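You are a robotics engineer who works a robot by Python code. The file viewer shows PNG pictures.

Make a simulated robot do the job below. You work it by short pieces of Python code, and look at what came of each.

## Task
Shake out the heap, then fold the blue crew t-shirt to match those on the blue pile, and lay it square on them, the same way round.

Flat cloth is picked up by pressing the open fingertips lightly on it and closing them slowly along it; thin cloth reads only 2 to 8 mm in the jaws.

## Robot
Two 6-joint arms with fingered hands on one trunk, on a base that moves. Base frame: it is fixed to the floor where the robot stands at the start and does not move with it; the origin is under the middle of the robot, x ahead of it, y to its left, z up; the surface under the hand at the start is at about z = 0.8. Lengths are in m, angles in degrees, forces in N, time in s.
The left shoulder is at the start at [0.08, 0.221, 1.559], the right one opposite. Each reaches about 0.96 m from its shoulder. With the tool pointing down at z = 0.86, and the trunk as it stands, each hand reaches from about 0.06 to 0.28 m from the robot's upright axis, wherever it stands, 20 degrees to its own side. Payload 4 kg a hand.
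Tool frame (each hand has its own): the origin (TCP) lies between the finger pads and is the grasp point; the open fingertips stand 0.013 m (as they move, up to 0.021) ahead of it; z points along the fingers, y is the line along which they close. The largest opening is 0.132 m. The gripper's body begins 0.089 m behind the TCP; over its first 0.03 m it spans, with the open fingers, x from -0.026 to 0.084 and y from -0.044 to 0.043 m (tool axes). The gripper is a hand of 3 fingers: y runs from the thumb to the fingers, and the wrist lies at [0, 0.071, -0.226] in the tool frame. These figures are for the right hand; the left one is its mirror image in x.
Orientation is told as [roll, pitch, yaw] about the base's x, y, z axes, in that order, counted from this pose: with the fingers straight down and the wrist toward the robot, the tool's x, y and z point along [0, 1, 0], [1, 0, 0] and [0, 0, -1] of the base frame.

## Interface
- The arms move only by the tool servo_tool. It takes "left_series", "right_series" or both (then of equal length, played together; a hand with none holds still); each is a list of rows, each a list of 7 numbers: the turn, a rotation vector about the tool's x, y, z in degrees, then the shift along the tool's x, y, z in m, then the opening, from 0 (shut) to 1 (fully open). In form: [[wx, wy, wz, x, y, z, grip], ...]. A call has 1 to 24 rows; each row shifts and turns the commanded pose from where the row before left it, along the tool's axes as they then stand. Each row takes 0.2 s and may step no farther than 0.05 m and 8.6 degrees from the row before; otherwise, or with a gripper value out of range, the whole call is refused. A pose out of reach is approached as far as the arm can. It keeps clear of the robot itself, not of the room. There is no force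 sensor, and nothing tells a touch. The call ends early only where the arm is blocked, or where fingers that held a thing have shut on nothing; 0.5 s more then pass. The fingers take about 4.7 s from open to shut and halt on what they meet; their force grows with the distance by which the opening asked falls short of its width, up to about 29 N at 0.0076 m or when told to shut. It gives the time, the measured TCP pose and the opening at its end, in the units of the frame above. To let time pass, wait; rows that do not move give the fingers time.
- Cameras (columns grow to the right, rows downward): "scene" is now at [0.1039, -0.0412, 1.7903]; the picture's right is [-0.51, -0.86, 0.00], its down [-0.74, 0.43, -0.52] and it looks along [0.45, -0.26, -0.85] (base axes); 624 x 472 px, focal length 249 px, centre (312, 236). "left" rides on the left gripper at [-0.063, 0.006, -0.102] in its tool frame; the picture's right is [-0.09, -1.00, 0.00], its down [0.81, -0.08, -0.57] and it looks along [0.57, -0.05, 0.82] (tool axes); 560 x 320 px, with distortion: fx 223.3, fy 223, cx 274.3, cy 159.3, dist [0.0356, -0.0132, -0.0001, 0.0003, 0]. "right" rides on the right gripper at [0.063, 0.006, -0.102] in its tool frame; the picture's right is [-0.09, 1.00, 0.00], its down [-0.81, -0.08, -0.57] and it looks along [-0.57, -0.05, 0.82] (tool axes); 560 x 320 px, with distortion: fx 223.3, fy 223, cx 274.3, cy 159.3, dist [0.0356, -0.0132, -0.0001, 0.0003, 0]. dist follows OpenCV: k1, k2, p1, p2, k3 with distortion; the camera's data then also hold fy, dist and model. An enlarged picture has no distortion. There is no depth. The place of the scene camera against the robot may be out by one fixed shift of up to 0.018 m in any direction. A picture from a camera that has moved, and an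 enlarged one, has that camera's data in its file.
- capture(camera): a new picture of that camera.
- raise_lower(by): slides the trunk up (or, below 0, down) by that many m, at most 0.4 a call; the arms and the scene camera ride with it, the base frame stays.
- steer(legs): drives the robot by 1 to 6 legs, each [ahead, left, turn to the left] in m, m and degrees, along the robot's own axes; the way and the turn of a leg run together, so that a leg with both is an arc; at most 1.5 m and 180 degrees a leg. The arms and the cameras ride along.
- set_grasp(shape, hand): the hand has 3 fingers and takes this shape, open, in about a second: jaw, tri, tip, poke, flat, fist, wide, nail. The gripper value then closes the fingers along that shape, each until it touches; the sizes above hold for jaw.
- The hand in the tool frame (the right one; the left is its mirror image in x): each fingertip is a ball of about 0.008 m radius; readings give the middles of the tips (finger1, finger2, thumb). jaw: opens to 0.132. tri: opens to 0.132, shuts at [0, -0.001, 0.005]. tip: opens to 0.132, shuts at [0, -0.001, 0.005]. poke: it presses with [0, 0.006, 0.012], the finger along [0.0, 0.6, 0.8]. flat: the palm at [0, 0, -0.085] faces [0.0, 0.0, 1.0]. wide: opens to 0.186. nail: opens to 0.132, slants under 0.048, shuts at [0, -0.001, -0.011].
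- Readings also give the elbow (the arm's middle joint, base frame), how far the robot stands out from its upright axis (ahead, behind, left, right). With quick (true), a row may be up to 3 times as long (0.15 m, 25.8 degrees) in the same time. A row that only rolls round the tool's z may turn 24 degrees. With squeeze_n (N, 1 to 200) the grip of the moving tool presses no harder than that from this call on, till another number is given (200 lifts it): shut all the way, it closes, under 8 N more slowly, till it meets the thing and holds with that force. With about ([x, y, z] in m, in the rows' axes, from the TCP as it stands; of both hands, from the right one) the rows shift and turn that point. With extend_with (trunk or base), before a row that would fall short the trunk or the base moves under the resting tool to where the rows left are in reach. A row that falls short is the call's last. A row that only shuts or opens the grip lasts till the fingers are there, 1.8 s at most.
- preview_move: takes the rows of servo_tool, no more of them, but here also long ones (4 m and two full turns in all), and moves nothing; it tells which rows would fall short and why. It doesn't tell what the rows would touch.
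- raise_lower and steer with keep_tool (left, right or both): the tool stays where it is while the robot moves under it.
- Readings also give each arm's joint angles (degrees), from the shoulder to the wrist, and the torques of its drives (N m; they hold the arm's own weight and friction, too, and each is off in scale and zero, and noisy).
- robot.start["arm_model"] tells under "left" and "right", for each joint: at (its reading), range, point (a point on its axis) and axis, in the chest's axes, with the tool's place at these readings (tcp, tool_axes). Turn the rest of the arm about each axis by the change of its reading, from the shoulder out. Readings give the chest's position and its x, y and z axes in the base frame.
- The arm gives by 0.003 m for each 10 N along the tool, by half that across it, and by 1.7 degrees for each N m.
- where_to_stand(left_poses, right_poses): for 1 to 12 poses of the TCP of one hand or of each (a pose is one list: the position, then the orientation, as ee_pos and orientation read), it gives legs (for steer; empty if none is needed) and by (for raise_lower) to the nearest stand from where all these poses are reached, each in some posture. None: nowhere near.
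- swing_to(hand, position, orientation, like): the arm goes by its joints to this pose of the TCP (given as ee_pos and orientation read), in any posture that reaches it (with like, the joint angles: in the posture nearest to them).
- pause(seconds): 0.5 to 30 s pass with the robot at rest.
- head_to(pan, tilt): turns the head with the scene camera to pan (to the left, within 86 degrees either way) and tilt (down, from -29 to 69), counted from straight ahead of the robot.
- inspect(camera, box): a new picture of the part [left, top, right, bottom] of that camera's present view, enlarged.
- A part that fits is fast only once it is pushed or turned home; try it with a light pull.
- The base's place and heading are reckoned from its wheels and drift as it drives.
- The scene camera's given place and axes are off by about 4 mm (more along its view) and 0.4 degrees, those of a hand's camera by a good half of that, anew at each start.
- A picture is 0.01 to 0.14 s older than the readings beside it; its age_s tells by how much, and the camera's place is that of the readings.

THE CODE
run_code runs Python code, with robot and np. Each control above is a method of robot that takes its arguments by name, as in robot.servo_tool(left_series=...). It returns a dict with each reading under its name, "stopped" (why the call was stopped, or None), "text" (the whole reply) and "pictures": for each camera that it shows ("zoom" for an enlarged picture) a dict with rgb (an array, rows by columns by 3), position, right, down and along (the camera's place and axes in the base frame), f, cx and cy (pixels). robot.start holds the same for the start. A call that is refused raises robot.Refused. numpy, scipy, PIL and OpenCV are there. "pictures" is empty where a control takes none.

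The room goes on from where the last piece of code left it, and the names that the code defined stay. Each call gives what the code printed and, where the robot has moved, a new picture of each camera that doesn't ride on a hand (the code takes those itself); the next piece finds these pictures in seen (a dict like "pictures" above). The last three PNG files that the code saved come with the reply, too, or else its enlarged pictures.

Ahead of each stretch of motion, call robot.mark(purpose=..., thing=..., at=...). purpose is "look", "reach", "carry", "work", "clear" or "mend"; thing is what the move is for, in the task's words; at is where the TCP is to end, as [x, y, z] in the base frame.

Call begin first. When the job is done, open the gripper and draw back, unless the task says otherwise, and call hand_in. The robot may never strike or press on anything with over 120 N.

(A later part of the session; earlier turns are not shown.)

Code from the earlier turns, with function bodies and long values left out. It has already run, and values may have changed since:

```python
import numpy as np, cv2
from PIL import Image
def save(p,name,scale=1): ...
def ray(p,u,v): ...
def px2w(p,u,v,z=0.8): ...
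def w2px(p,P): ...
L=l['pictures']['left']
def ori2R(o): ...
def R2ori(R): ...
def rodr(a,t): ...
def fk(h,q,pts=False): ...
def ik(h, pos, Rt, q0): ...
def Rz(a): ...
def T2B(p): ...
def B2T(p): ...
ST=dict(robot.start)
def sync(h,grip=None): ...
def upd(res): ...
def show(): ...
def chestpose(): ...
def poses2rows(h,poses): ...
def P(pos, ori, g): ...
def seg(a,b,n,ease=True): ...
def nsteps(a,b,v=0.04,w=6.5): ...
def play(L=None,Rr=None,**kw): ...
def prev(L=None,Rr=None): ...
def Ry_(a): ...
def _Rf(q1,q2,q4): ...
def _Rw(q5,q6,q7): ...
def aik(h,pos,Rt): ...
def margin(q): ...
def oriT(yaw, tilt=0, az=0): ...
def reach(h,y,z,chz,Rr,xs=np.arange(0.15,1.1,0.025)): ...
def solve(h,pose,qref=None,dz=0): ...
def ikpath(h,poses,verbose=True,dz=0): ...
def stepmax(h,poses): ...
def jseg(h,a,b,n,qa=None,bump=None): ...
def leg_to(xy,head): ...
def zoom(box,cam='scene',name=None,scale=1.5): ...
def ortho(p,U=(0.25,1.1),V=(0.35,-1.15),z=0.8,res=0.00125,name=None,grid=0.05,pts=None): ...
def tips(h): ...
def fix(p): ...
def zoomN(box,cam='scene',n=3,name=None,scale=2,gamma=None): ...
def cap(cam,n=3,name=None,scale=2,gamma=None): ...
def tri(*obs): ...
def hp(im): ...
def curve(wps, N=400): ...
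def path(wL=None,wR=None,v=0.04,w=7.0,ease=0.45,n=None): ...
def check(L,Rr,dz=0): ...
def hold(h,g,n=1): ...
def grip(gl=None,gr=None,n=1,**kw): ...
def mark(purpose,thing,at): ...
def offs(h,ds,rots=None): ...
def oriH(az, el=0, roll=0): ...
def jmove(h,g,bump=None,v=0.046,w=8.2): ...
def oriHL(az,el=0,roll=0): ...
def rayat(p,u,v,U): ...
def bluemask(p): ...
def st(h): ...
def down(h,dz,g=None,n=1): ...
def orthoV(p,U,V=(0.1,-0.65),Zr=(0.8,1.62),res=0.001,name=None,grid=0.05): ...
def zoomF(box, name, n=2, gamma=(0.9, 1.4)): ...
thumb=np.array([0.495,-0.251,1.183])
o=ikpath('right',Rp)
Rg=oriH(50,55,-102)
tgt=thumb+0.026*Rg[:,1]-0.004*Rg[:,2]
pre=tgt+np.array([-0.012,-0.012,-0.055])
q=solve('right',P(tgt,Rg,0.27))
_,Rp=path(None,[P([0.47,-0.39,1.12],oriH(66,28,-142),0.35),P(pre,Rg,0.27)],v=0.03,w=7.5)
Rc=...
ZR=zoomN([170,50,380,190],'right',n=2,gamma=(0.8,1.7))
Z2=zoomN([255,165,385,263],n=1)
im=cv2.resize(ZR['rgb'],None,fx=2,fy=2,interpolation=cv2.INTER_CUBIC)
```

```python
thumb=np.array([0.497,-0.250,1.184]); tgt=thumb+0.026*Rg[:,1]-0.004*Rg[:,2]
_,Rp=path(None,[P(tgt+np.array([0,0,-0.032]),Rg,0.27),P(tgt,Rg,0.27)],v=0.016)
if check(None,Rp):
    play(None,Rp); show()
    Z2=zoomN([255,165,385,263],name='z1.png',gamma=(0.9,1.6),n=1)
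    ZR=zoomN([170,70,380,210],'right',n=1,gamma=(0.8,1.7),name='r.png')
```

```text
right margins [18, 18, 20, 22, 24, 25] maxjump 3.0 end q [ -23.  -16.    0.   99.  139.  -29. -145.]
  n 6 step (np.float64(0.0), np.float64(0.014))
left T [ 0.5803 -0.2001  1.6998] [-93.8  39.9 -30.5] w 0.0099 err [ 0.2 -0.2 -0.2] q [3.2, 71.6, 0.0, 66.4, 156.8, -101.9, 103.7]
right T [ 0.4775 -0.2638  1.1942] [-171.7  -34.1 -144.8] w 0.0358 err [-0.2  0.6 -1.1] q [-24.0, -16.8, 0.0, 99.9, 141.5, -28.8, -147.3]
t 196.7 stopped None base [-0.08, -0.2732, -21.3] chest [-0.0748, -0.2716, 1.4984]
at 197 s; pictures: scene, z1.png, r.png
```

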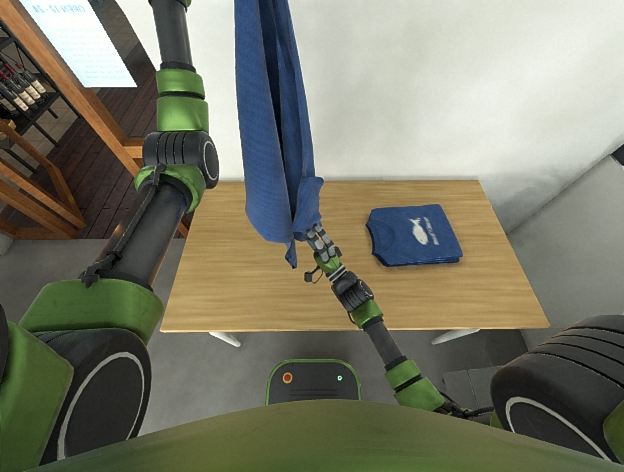

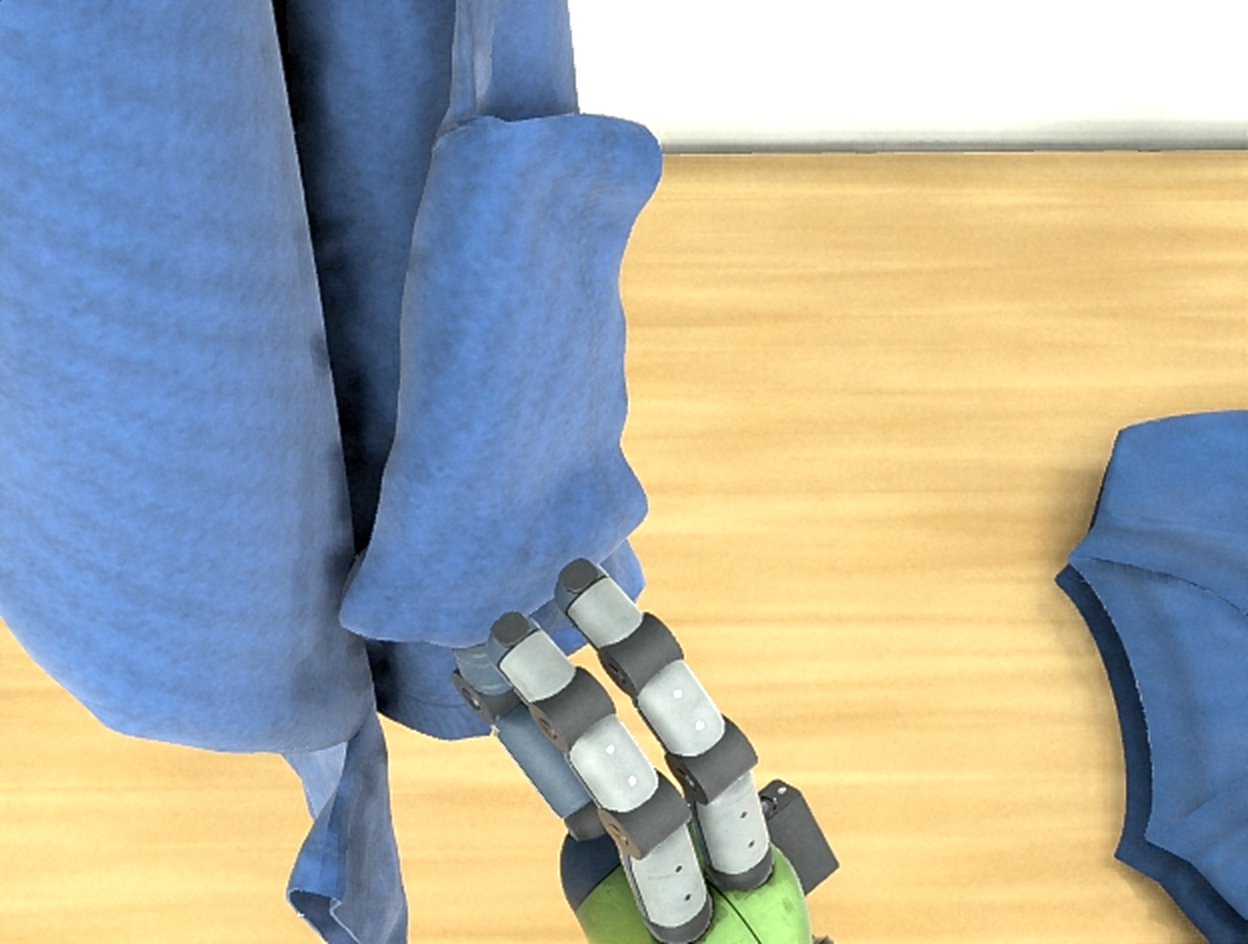

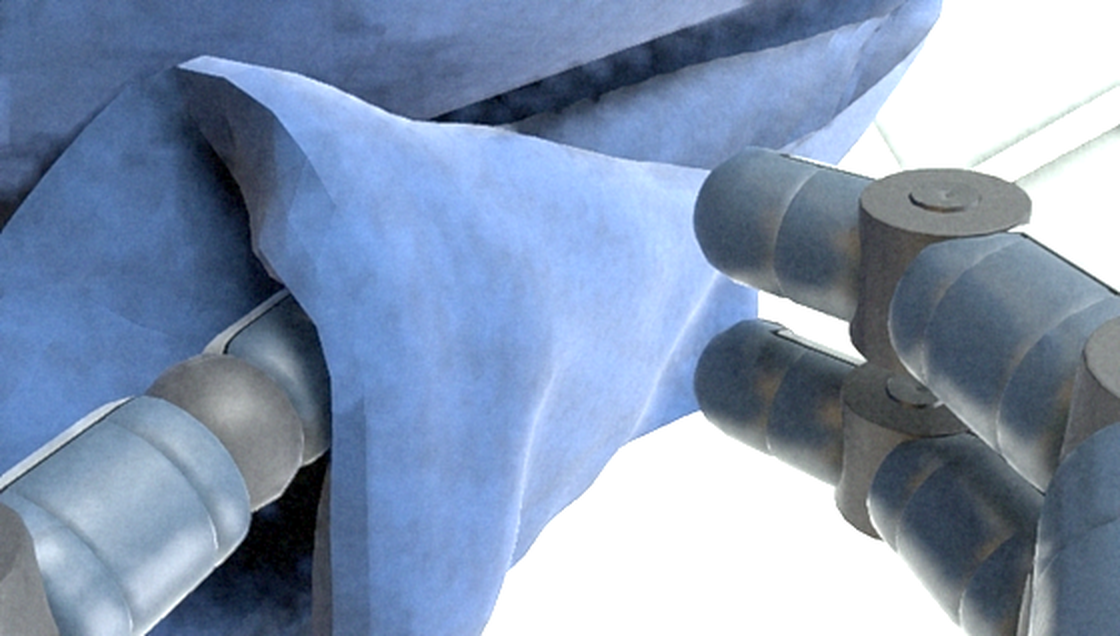

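```python
play(None,[P(tgt+np.array([0.002,0.001,0.007]),Rg,0.24)]); grip(gr=0,n=1,squeeze_n=200); st('right')
Z2=zoomN([255,165,385,263],name='z1.png',gamma=(0.9,1.6),n=1)
ZR=zoomN([170,70,380,210],'right',n=1,gamma=(0.8,1.7),name='r.png')
```

```text
right z 1.2012 err -0.0011 tipz [1.1971 1.1998 1.1923] w 0.0 [[0.012, 0.002, 0.0052], [-0.0117, 0.002, 0.005], [0.0, -0.0081, 0.0045]] tq [-0.37, 4.13, -0.26, 8.68, 0.32, -0.69, 0.02]
at 201 s; pictures: scene, z1.png, r.png
```

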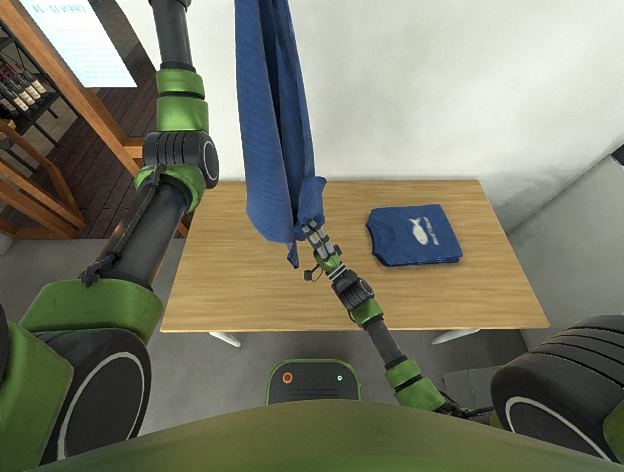

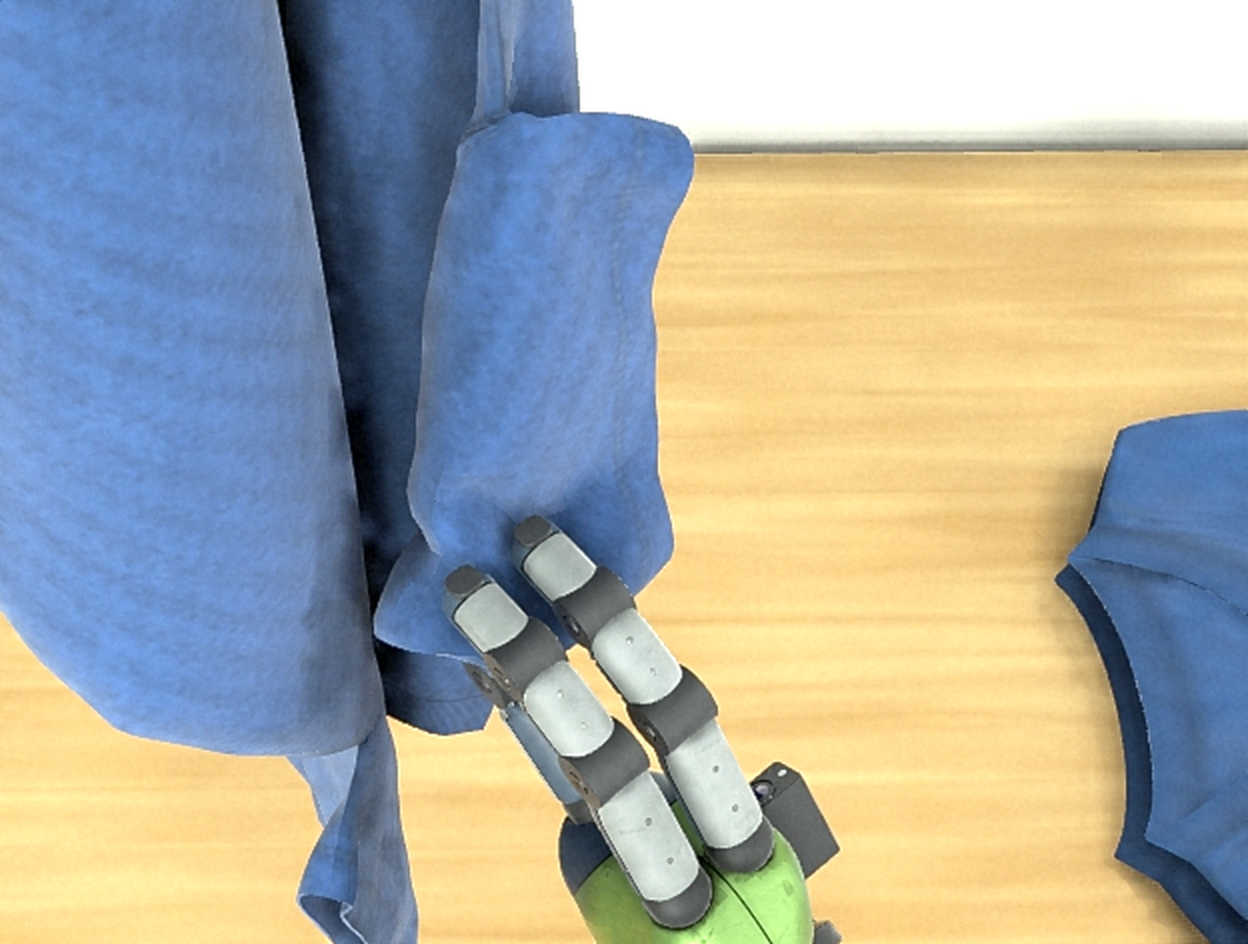

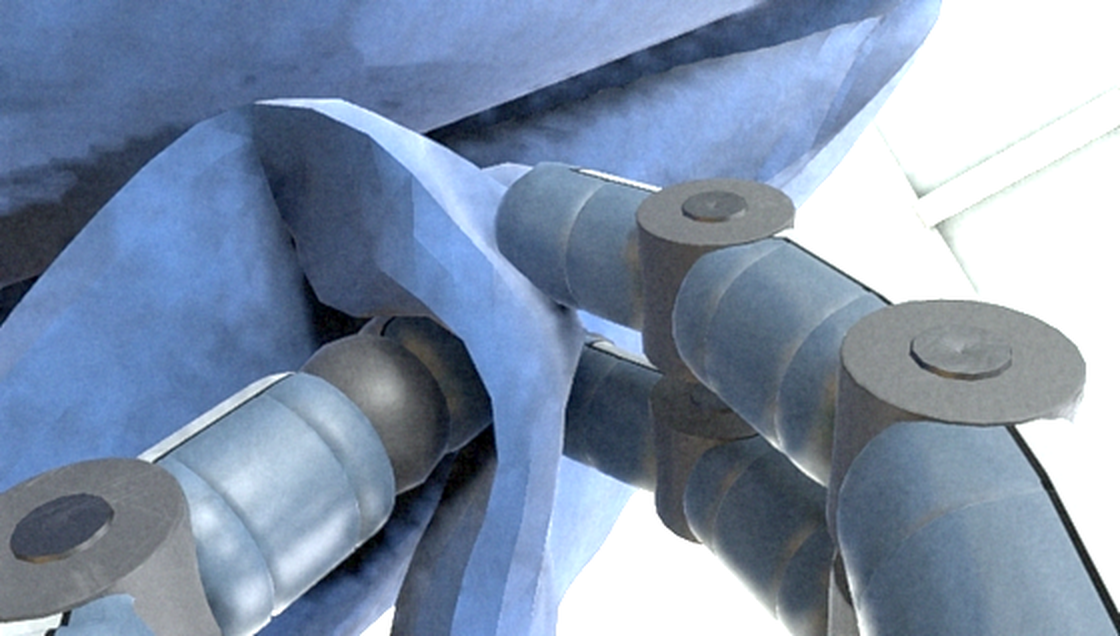

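```python
wR=[P([0.53,-0.44,1.33],oriH(66,15,-145),0),P([0.60,-0.535,1.53],oriH(75,-28,-175),0)]
wL=[P([0.60,-0.10,1.60],oriHL(-68,-12,30),0),P([0.60,-0.025,1.45],oriT(112,60,-20),0)]
Lp,Rp=path(wL,wR,v=0.035,w=7.5)
print([round(float(np.linalg.norm(a[0]-b[0])),3) for a,b in zip(Lp,Rp)])
if check(Lp,Rp):
    mark('work','the blue t-shirt (spread it sideways)',[0.60,-0.535,1.53]); play(Lp,Rp); upd(robot.pause(seconds=1)); show()
    Z1=zoomN([110,0,510,300],name='z1.png',gamma=(0.9,1.4),n=1)
    orthoV(Z1,0.61,V=(0.1,-0.75),Zr=(0.8,1.62),name='v.png')
```

```text
[0.504, 0.49, 0.476, 0.465, 0.455, 0.448, 0.443, 0.44, 0.439, 0.441, 0.445, 0.452, 0.462, 0.476, 0.492, 0.507, 0.516]
left margins [9, 12, 15, 16, 17, 18, 19, 19, 22, 24, 26, 27, 25, 21, 17, 14, 12] maxjump 7.1 end q [ 27.  31.   0. 135.  76. -87. 126.]
  n 17 step (np.float64(7.0), np.float64(0.022))
right margins [36, 39, 34, 29, 25, 21, 18, 16, 15, 16, 17, 19, 18, 14, 11, 8, 7] maxjump 16.6 end q [  28.   55.    0.  114.   55. -108. -116.]
  n 17 step (np.float64(7.0), np.float64(0.031))
left T [ 0.599  -0.0258  1.4501] [-52.   35.4  94. ] w 0.0099 err [-1.2 -0.4  0.1] q [28.2, 31.5, 0.0, 135.5, 76.9, -87.5, 127.2]
right T [ 0.5979 -0.5357  1.529 ] [-62.2  -4.5 162.4] w 0.0 err [-2.2  0.1 -1. ] q [28.6, 54.4, 0.0, 115.6, 55.8, -108.5, -114.3]
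t 206.4 stopped None base [-0.08, -0.2732, -21.3] chest [-0.0746, -0.2724, 1.4984]
at 207 s; pictures: scene, z1.png, v.png
```

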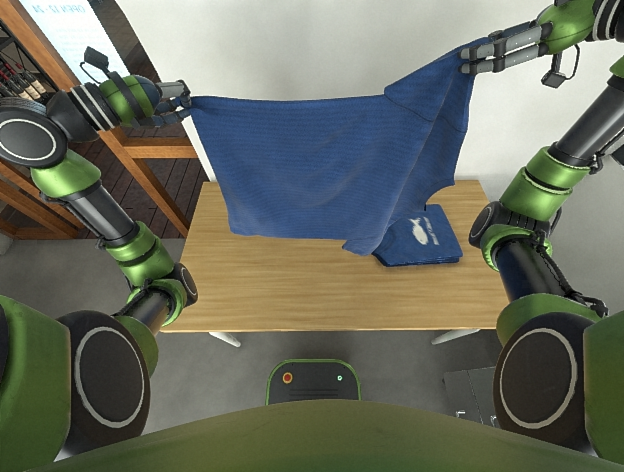

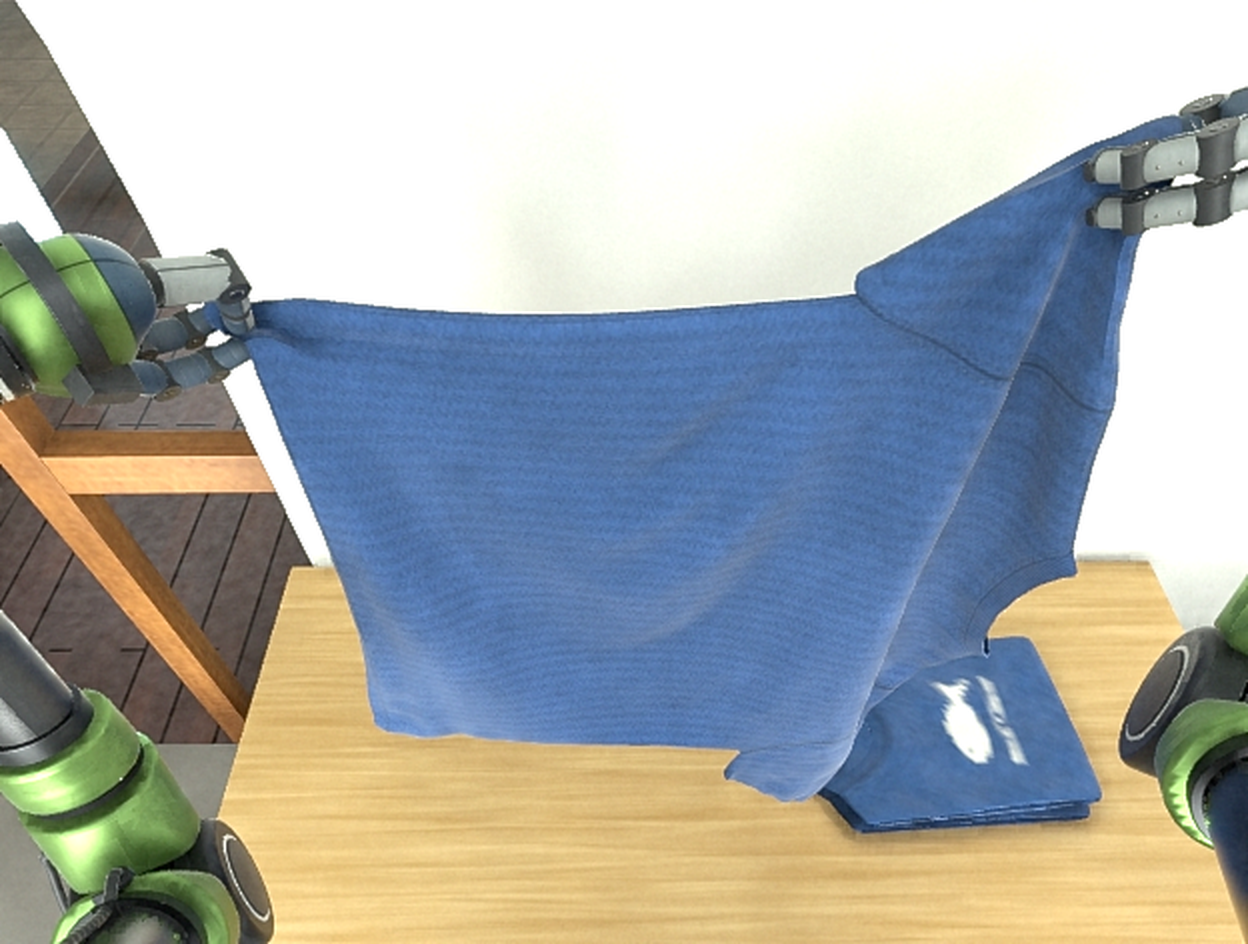

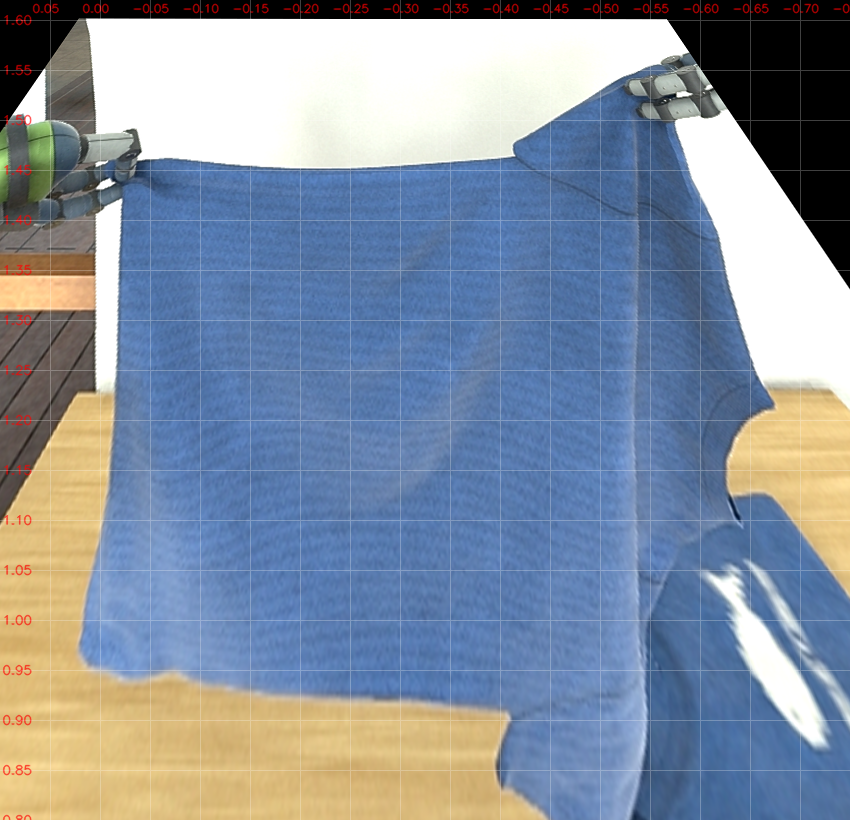

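```python
Lc=cap('left',name='l.png',n=2,gamma=(0.9,1.3))
Z2=zoomN([330,120,490,270],name='z2.png',gamma=(0.9,1.5),n=1)
# floor map from the first left-hand picture and the present head picture
a=ortho(L,(-1.2,1.2),(1.6,-1.4),0.0,0.003,grid=0.25,name='floor.png')
```

```text
at 209 s; pictures: l.png, z2.png, floor.png
```

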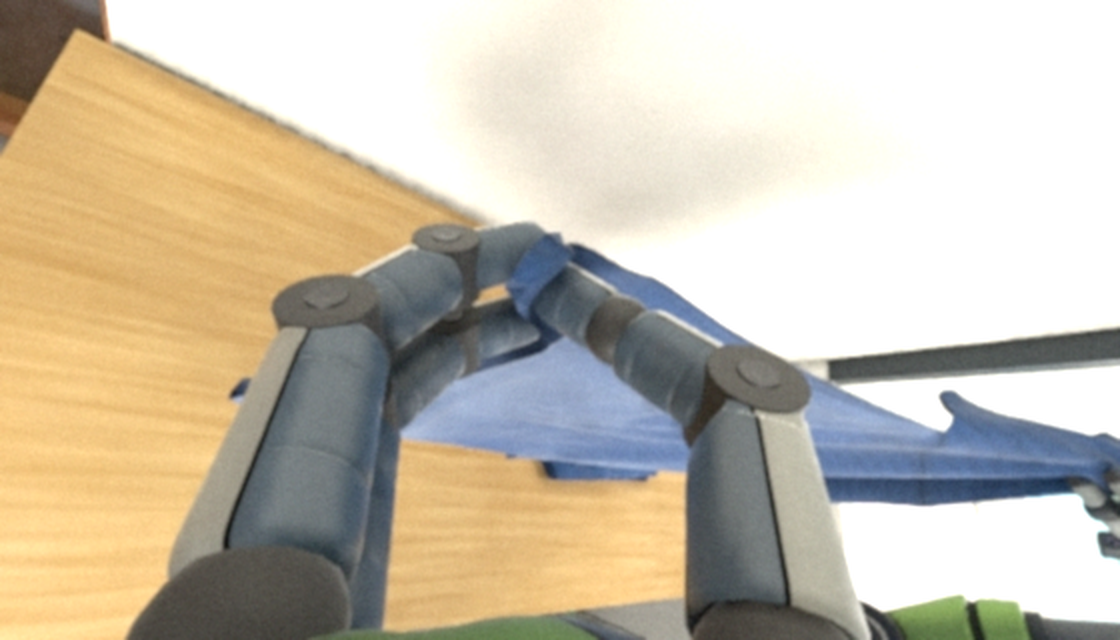

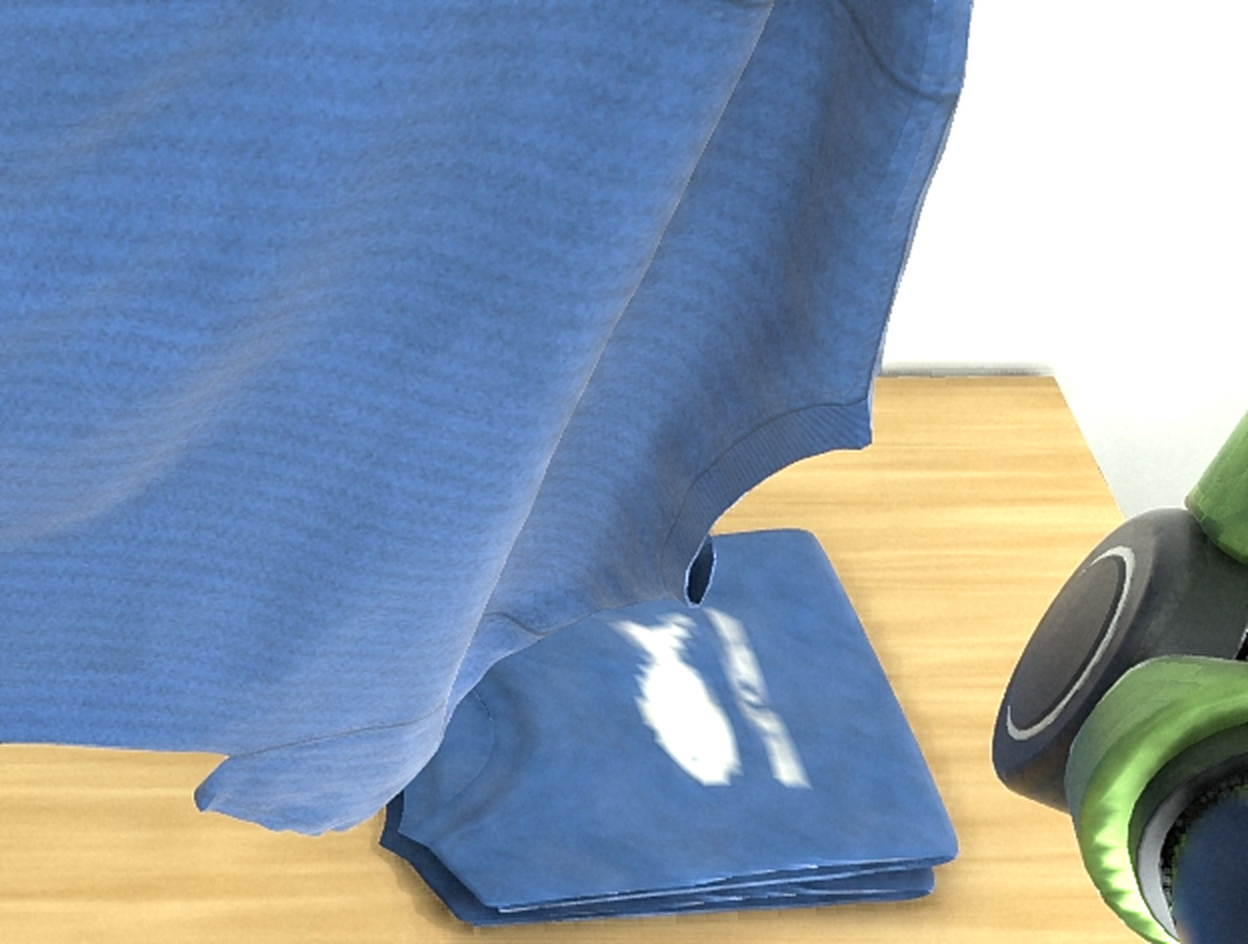

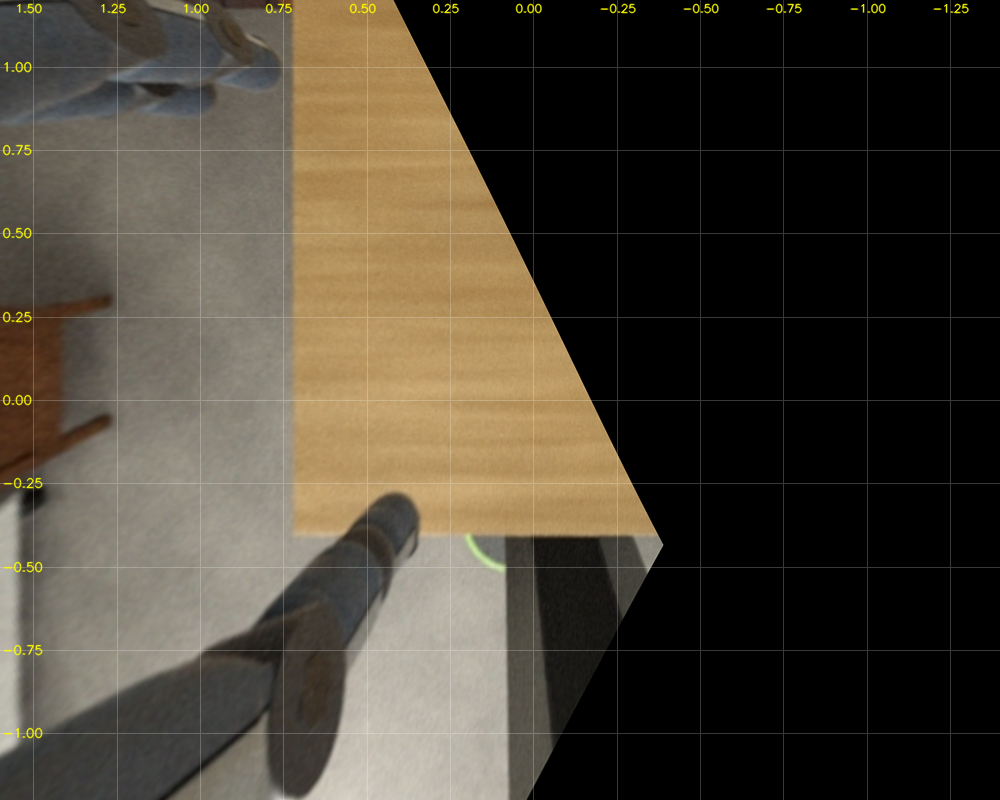

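```python
def vsolve(h,pos,Rr,base,chz,qref=None,head=0.0):
    Rb=Rz(np.radians(head)); c=np.array([base[0],base[1],chz])+Rb@np.array([0.005,0,0])
    s,d=aik(h,Rb.T@(np.array(pos)-c),Rb.T@Rr)
    if not s: return 'far %.3f'%d
    q=max(s,key=margin) if qref is None else min(s,key=lambda q:np.abs(q-qref).sum())
    return q.round(0).astype(int).tolist(),int(margin(s[0]))
for chz in (1.498,1.43):
    print('chest',chz)
    for base,l,Rl,r_,Rr_ in (
      ((-0.25,-0.09),[0.17,0.165,1.40],oriT(112,60,-20),[0.17,-0.345,1.48],oriH(75,-28,-175)),
      ((-0.25,-0.09),[0.15,0.165,1.2],oriT(120,45,-15),[0.15,-0.345,1.28],oriH(72,-35,-175)),
      ((-0.25,-0.09),[0.15,0.165,0.94],oriT(130,30,-10),[0.15,-0.345,1.02],oriH(72,-50,-178)),
      ((-0.25,-0.09),[0.35,0.165,0.92],oriT(135,20,-5),[0.39,-0.345,0.985],oriH(75,-52,-180)),
      ((0.09,-0.04),[0.69,0.215,0.92],oriT(135,20,-5),[0.74,-0.295,0.975],oriH(75,-52,-180)),
      ((0.09,-0.04),[0.85,0.215,0.86],oriT(135,25,0),[0.91,-0.295,0.91],oriH(55,-52,-175)),
      ((0.09,-0.04),[0.73,0.215,0.83],oriT(120,55,0),[0.65,-0.295,0.84],oriH(45,-55,-165))):
        print(vsolve('left',l,Rl,base,chz),vsolve('right',r_,Rr_,base,chz))
```

```text
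chest 1.498
([46, 13, 0, 157, 94, -91, 130], -9) ([43, 42, 0, 140, 74, -115, -103], 0)
([42, -20, 0, 150, 77, -94, 99], -2) ([43, 6, 0, 146, 57, -106, -138], 1)
([32, -28, 0, 117, 64, -70, 78], 29) ([36, -18, 0, 125, -138, 74, 0], -7)
([13, 4, 0, 90, 46, -58, 105], 56) ([18, 15, 0, 83, -144, 59, 3], -4)
([13, 4, 0, 90, 46, -58, 105], 56) ([18, 17, 0, 80, -143, 57, 2], -6)
([9, 35, 0, 31, 71, -36, 70], 29) far 0.737
([15, 8, 0, 53, 103, -50, 13], 50) ([11, -2, 0, 84, -9, -38, -114], 58)
chest 1.43
([46, 31, 0, 156, 95, -90, 147], -9) ([43, 55, 0, 135, 78, -117, -94], -1)
([42, -9, 0, 156, 79, -98, 117], -9) ([43, 19, 0, 148, 62, -114, -124], -1)
([32, -28, 0, 129, 61, -76, 88], 18) ([36, -15, 0, 134, -139, 83, 8], 0)
([13, 4, 0, 101, 42, -66, 114], 46) ([18, 17, 0, 93, -147, 68, 10], 2)
([13, 4, 0, 101, 42, -66, 114], 46) ([18, 18, 0, 89, -147, 66, 9], 1)
([9, 28, 0, 56, 53, -45, 93], 53) ([10, 43, 0, 38, 12, -31, -143], 28)
([15, 1, 0, 73, 90, -48, 32], 66) ([11, -4, 0, 97, -7, -50, -116], 50)
at 209 s; pictures: none, as the robot has not moved
```

```python
for chz in (1.498,1.43):
    print('chest',chz)
    for base,l,Rl,r_,Rr_ in (
      ((-0.33,-0.09),[0.17,0.165,1.35],oriT(112,60,-20),[0.17,-0.345,1.43],oriH(70,-28,-175)),
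      ((-0.33,-0.09),[0.15,0.165,1.2],oriT(120,45,-15),[0.15,-0.345,1.28],oriH(62,-35,-172)),
      ((-0.33,-0.09),[0.15,0.165,0.94],oriT(130,30,-10),[0.15,-0.345,1.02],oriH(55,-48,-170)),
      ((-0.33,-0.09),[0.30,0.165,0.92],oriT(135,20,-5),[0.33,-0.345,0.99],oriH(55,-52,-172)),
      ((0.09,-0.04),[0.72,0.215,0.92],oriT(135,20,-5),[0.75,-0.295,0.99],oriH(55,-52,-172)),
      ((0.09,-0.04),[0.85,0.215,0.86],oriT(135,25,0),[0.91,-0.295,0.91],oriH(50,-52,-172)),
      ((0.09,-0.04),[0.73,0.215,0.83],oriT(120,55,0),[0.65,-0.295,0.84],oriH(45,-55,-165))):
        print(vsolve('left',l,Rl,base,chz),vsolve('right',r_,Rr_,base,chz))
```

```text
chest 1.498
([34, 8, 0, 145, 83, -87, 113], 2) ([34, 35, 0, 134, 56, -108, -116], 6)
([30, -9, 0, 141, 69, -86, 104], 6) ([32, 10, 0, 141, 39, -99, -130], 5)
([23, -17, 0, 110, 61, -64, 86], 37) ([23, -14, 0, 122, 19, -62, -145], 25)
([12, 8, 0, 85, 46, -57, 105], 58) ([13, 12, 0, 90, 9, -54, -138], 33)
([12, 8, 0, 85, 46, -57, 105], 58) ([13, 12, 0, 90, 9, -54, -138], 33)
([9, 35, 0, 31, 71, -36, 70], 29) far 0.732
([15, 8, 0, 53, 103, -50, 13], 50) ([11, -2, 0, 84, -9, -38, -114], 58)
chest 1.43
([34, 21, 0, 147, 83, -89, 128], 0) ([34, 46, 0, 132, 59, -113, -107], 1)
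([30, 1, 0, 146, 69, -92, 118], 0) ([32, 22, 0, 143, 41, -110, -121], 4)
([23, -16, 0, 121, 57, -70, 96], 26) ([23, -10, 0, 131, 17, -73, -140], 16)
([12, 9, 0, 95, 42, -65, 114], 50) ([13, 14, 0, 98, 8, -64, -136], 35)
([12, 9, 0, 95, 42, -65, 114], 50) ([13, 14, 0, 98, 8, -64, -136], 35)
([9, 28, 0, 56, 53, -45, 93], 53) ([9, 41, 0, 42, 1, -34, -127], 40)
([15, 1, 0, 73, 90, -48, 32], 66) ([11, -4, 0, 97, -7, -50, -116], 50)
at 209 s; pictures: none, as the robot has not moved
```

```python
def goto(U,V,head=-21.0,**kw):
    lg=leg_to(T2B([U,V,0]),head); upd(robot.steer(legs=[lg],**kw)); sync('left'); sync('right'); print('base T',B2T([*ST['robot x, y, heading'][:2],0]).round(3),ST['robot x, y, heading'][2],ST['stopped'])
def lift(by,**kw):
    upd(robot.raise_lower(by=by,**kw)); sync('left'); sync('right')
mark('carry','the blue t-shirt (to the table edge)',[0.15,0.165,0.94])
goto(-0.36,-0.09); show()
wL=[P([0.16,0.165,1.33],oriT(116,54,-18),0),P([0.15,0.165,1.01],oriT(130,30,-10),0)]
wR=[P([0.15,-0.345,1.41],oriH(68,-30,-174),0),P([0.13,-0.345,1.09],oriH(55,-48,-170),0)]
Lp,Rp=path(wL,wR,v=0.04)
if check(Lp,Rp):
    play(Lp,Rp); lift(-0.068); show()
    Z1=zoomN([130,110,490,380],name='z1.png',gamma=(0.9,1.3),n=1)
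```

```text
base T [-0.365 -0.082  0.   ] -20.7 None
left T [0.2053 0.1794 1.4506] [-52.2  35.5  94.7] w 0.0099 err [0. 0. 0.] q [28.0, 31.6, 0.0, 134.9, 76.7, -87.4, 126.8]
right T [ 0.2098 -0.3305  1.5304] [-61.9  -4.1 163.1] w 0.0 err [0. 0. 0.] q [28.3, 54.4, 0.0, 115.2, 55.3, -108.3, -114.9]
t 211.8 stopped None base [-0.3703, 0.0539, -20.7] chest [-0.3714, 0.0535, 1.4984]
left margins [11, 9, 6, 6, 7, 8, 10, 13, 16, 20, 25, 29, 31] maxjump 6.2 end q [ 18. -11.   0. 116.  54. -67. 100.]
  n 13 step (np.float64(3.5), np.float64(0.04))
right margins [7, 6, 6, 7, 9, 11, 11, 11, 11, 13, 15, 18, 19] maxjump 6.6 end q [  23.   -7.    0.  128.   17.  -74. -140.]
  n 13 step (np.float64(3.1), np.float64(0.04))
left T [0.1524 0.1628 0.9424] [-20.3  22.4 125.9] w 0.0095 err [0. 0. 0.] q [18.7, -11.1, 0.0, 117.0, 54.4, -68.1, 99.8]
right T [ 0.1319 -0.347   1.0211] [-41.6  -6.7 137.5] w 0.0 err [0. 0. 0.] q [23.6, -7.9, 0.0, 129.0, 17.7, -74.0, -140.3]
t 216.6 stopped None base [-0.3743, 0.051, -20.6] chest [-0.3686, 0.05, 1.4301]
at 217 s; pictures: scene, z1.png
```

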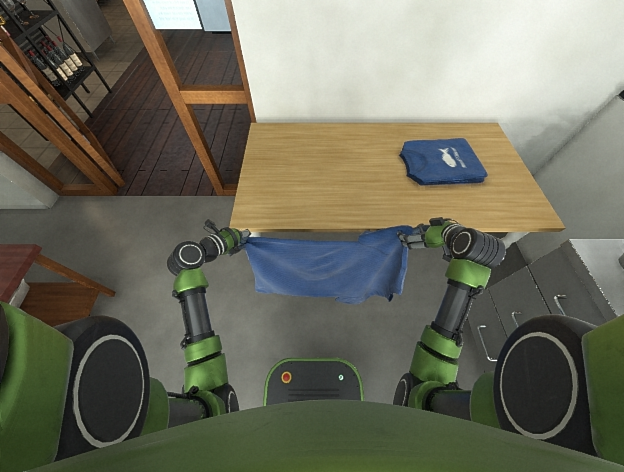

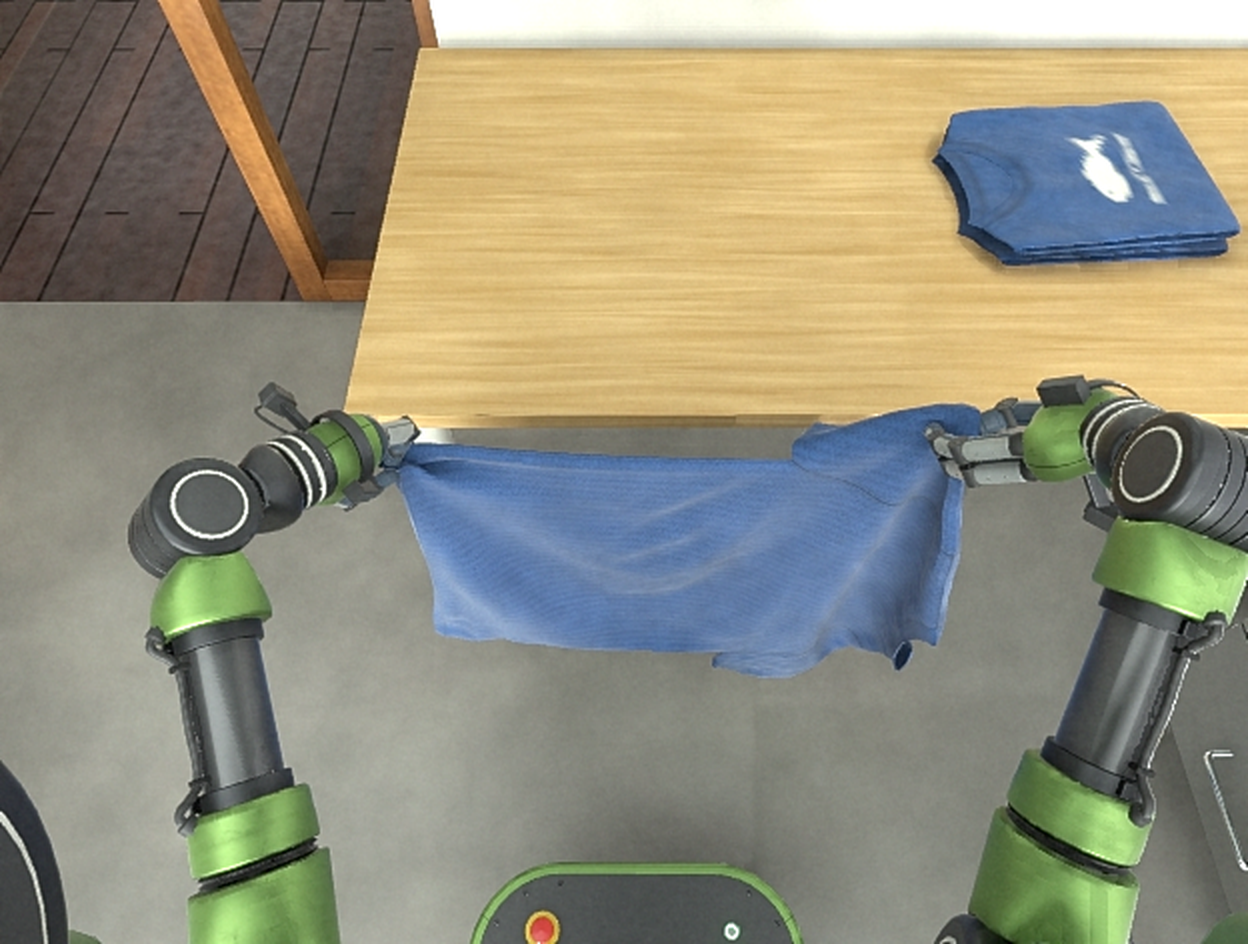

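```python
for nm,(u,v) in dict(nl=(347,414),fl=(420,48),far2=(1200,48),near2=(760,415),pilecollar=(933,158)).items(): print(nm,B2T(px2w(Z1,u/2,v/2,0.802)).round(3))
wL=[P([0.31,0.165,0.915],oriT(135,20,-5),0)]
wR=[P([0.33,-0.345,0.985],oriH(55,-52,-172),0)]
Lp,Rp=path(wL,wR,v=0.035)
if check(Lp,Rp):
    mark('work','the blue t-shirt (draw it flat onto the table)',[0.52,0.19,0.915]); play(Lp,Rp)
    goto(-0.15,-0.06); show()
    Z1=zoomN([130,140,490,410],name='z1.png',gamma=(0.9,1.3),n=1)
```

```text
nl [0.301 0.269 0.802]
fl [1.019 0.279 0.802]
far2 [ 1.028 -0.996  0.802]
near2 [ 0.303 -0.225  0.802]
pilecollar [ 0.759 -0.512  0.802]
left margins [32, 36, 40, 44, 49, 52, 53, 54] maxjump 5.3 end q [ 10.  16.   0.  85.  42. -61. 113.]
  n 8 step (np.float64(1.7), np.float64(0.024))
right margins [21, 25, 30, 35, 35, 35, 36, 36] maxjump 6.3 end q [  13.   19.    0.   90.    8.  -61. -136.]
  n 8 step (np.float64(0.7), np.float64(0.031))
base T [-0.146 -0.062  0.   ] -20.5 None
left T [0.5304 0.1904 0.9135] [-13.   15.2 133.1] w 0.0095 err [0. 0. 0.] q [10.0, 15.1, 0.0, 86.5, 42.1, -62.1, 112.9]
right T [ 0.5502 -0.319   0.9836] [-37.5  -5.  138.6] w 0.0 err [0. 0. 0.] q [12.9, 18.6, 0.0, 91.8, 8.3, -62.2, -136.3]
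t 221.5 stopped None base [-0.1589, -0.0059, -20.5] chest [-0.1511, -0.0048, 1.4302]
at 222 s; pictures: scene, z1.png
```

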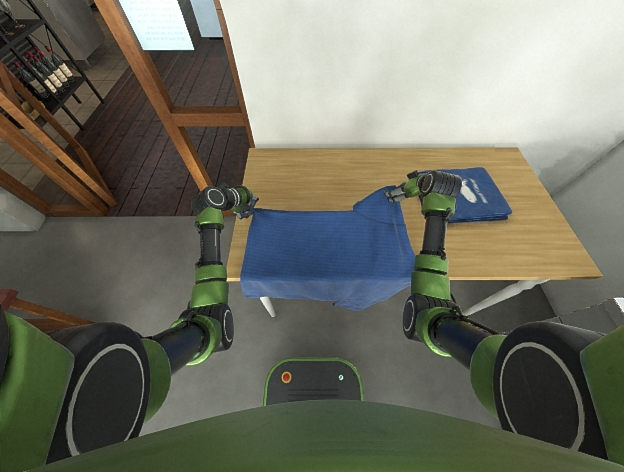

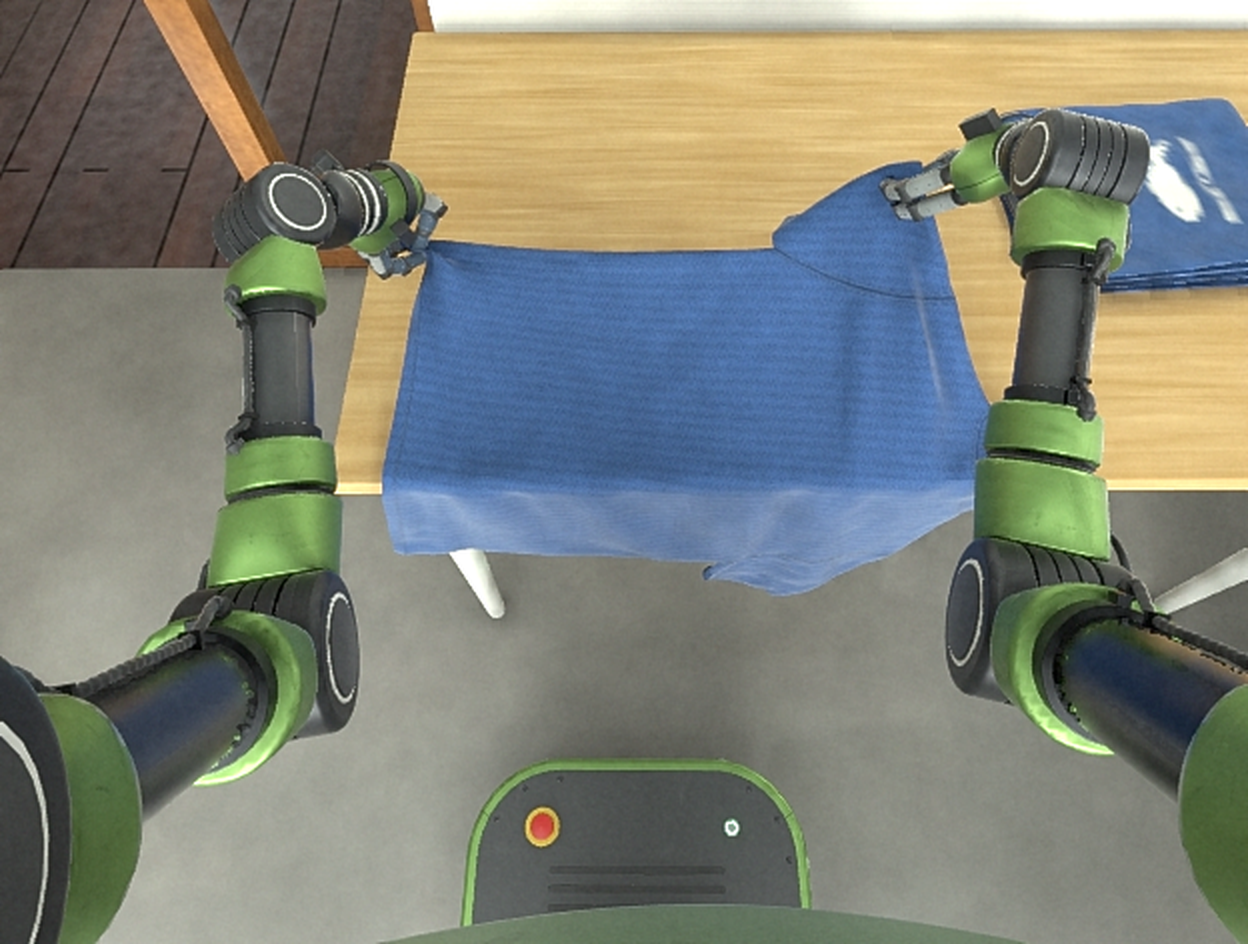

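```python
print('leg',B2T(px2w(Z1,497/2,612/2,0.0)).round(3))
mark('work','the blue t-shirt (draw it flat onto the table)',[0.75,0.205,0.915])
goto(0.07,-0.05); show()
Z1=zoomN([110,160,510,440],name='z1.png',gamma=(0.9,1.3),n=1)
ortho(Z1,(0.2,1.08),(0.35,-0.7),0.803,0.001,name='o.png')
```

```text
leg [0.368 0.207 0.   ]
base T [ 0.07  -0.047  0.   ] -21.3 None
left T [0.7506 0.1973 0.9137] [-13.   15.2 132.6] w 0.0095 err [0. 0. 0.] q [10.0, 15.1, 0.0, 86.4, 42.1, -62.1, 112.9]
right T [ 0.7663 -0.3121  0.9834] [-37.5  -5.  138.2] w 0.0 err [0. 0. 0.] q [12.9, 18.6, 0.0, 91.7, 8.2, -62.2, -136.3]
t 224.2 stopped None base [0.0486, -0.0685, -21.3] chest [0.0566, -0.0716, 1.4302]
at 224 s; pictures: scene, z1.png, o.png
```

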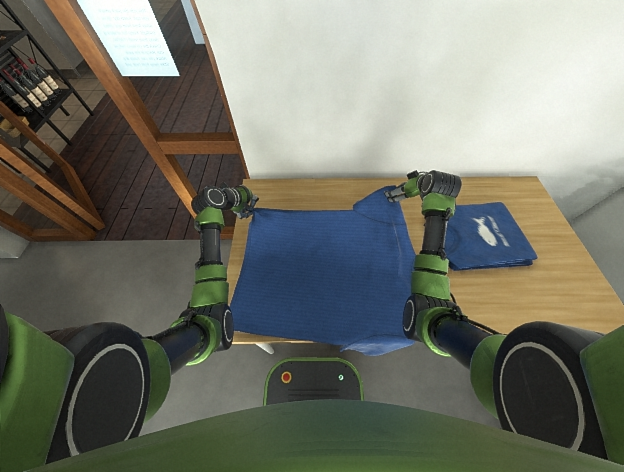

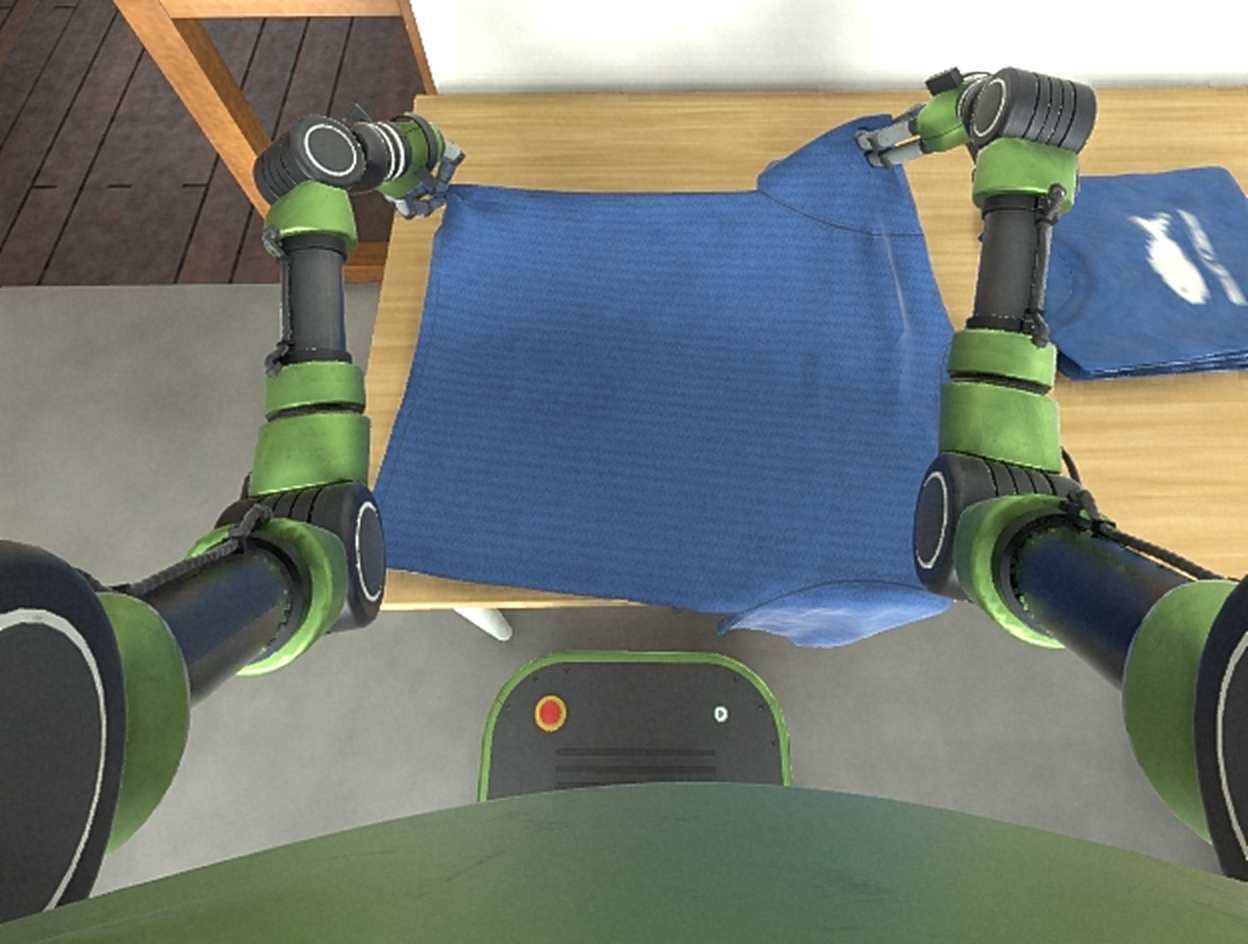

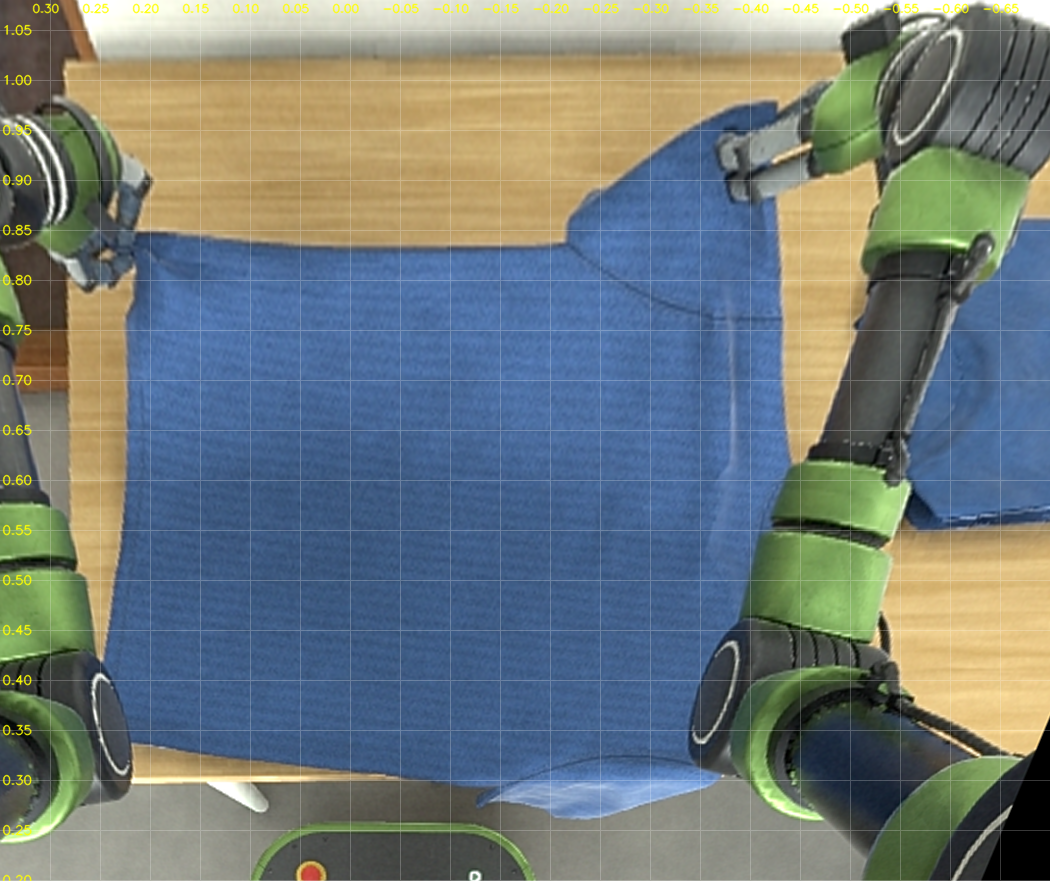

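```python
wL=[P([0.845,0.20,0.865],oriT(135,25,0),0)]
wR=[P([0.935,-0.308,0.905],oriH(48,-45,-170),0)]
Lp,Rp=path(wL,wR,v=0.022)
if check(Lp,Rp):
    mark('work','the blue t-shirt (draw it flat onto the table)',[0.935,-0.308,0.905]); play(Lp,Rp); show()
    Z1=zoomN([150,160,490,370],name='z1.png',gamma=(0.9,1.3),n=2)
    ortho(Z1,(0.25,1.08),(0.35,-0.7),0.803,0.001,name='o.png')
```

```text
left margins [54, 56, 58, 60, 62, 64, 62, 58, 54, 52] maxjump 4.2 end q [  8.  30.   0.  54.  53. -44.  94.]
  n 10 step (np.float64(0.7), np.float64(0.012))
right margins [36, 37, 39, 40, 41, 42, 43, 33, -99, -99] maxjump 12.6 end q [  10.   44.    0.   35.    7.  -28. -128.]
  n 10 step (np.float64(1.3), np.float64(0.022))
at 224 s; pictures: none, as the robot has not moved
```

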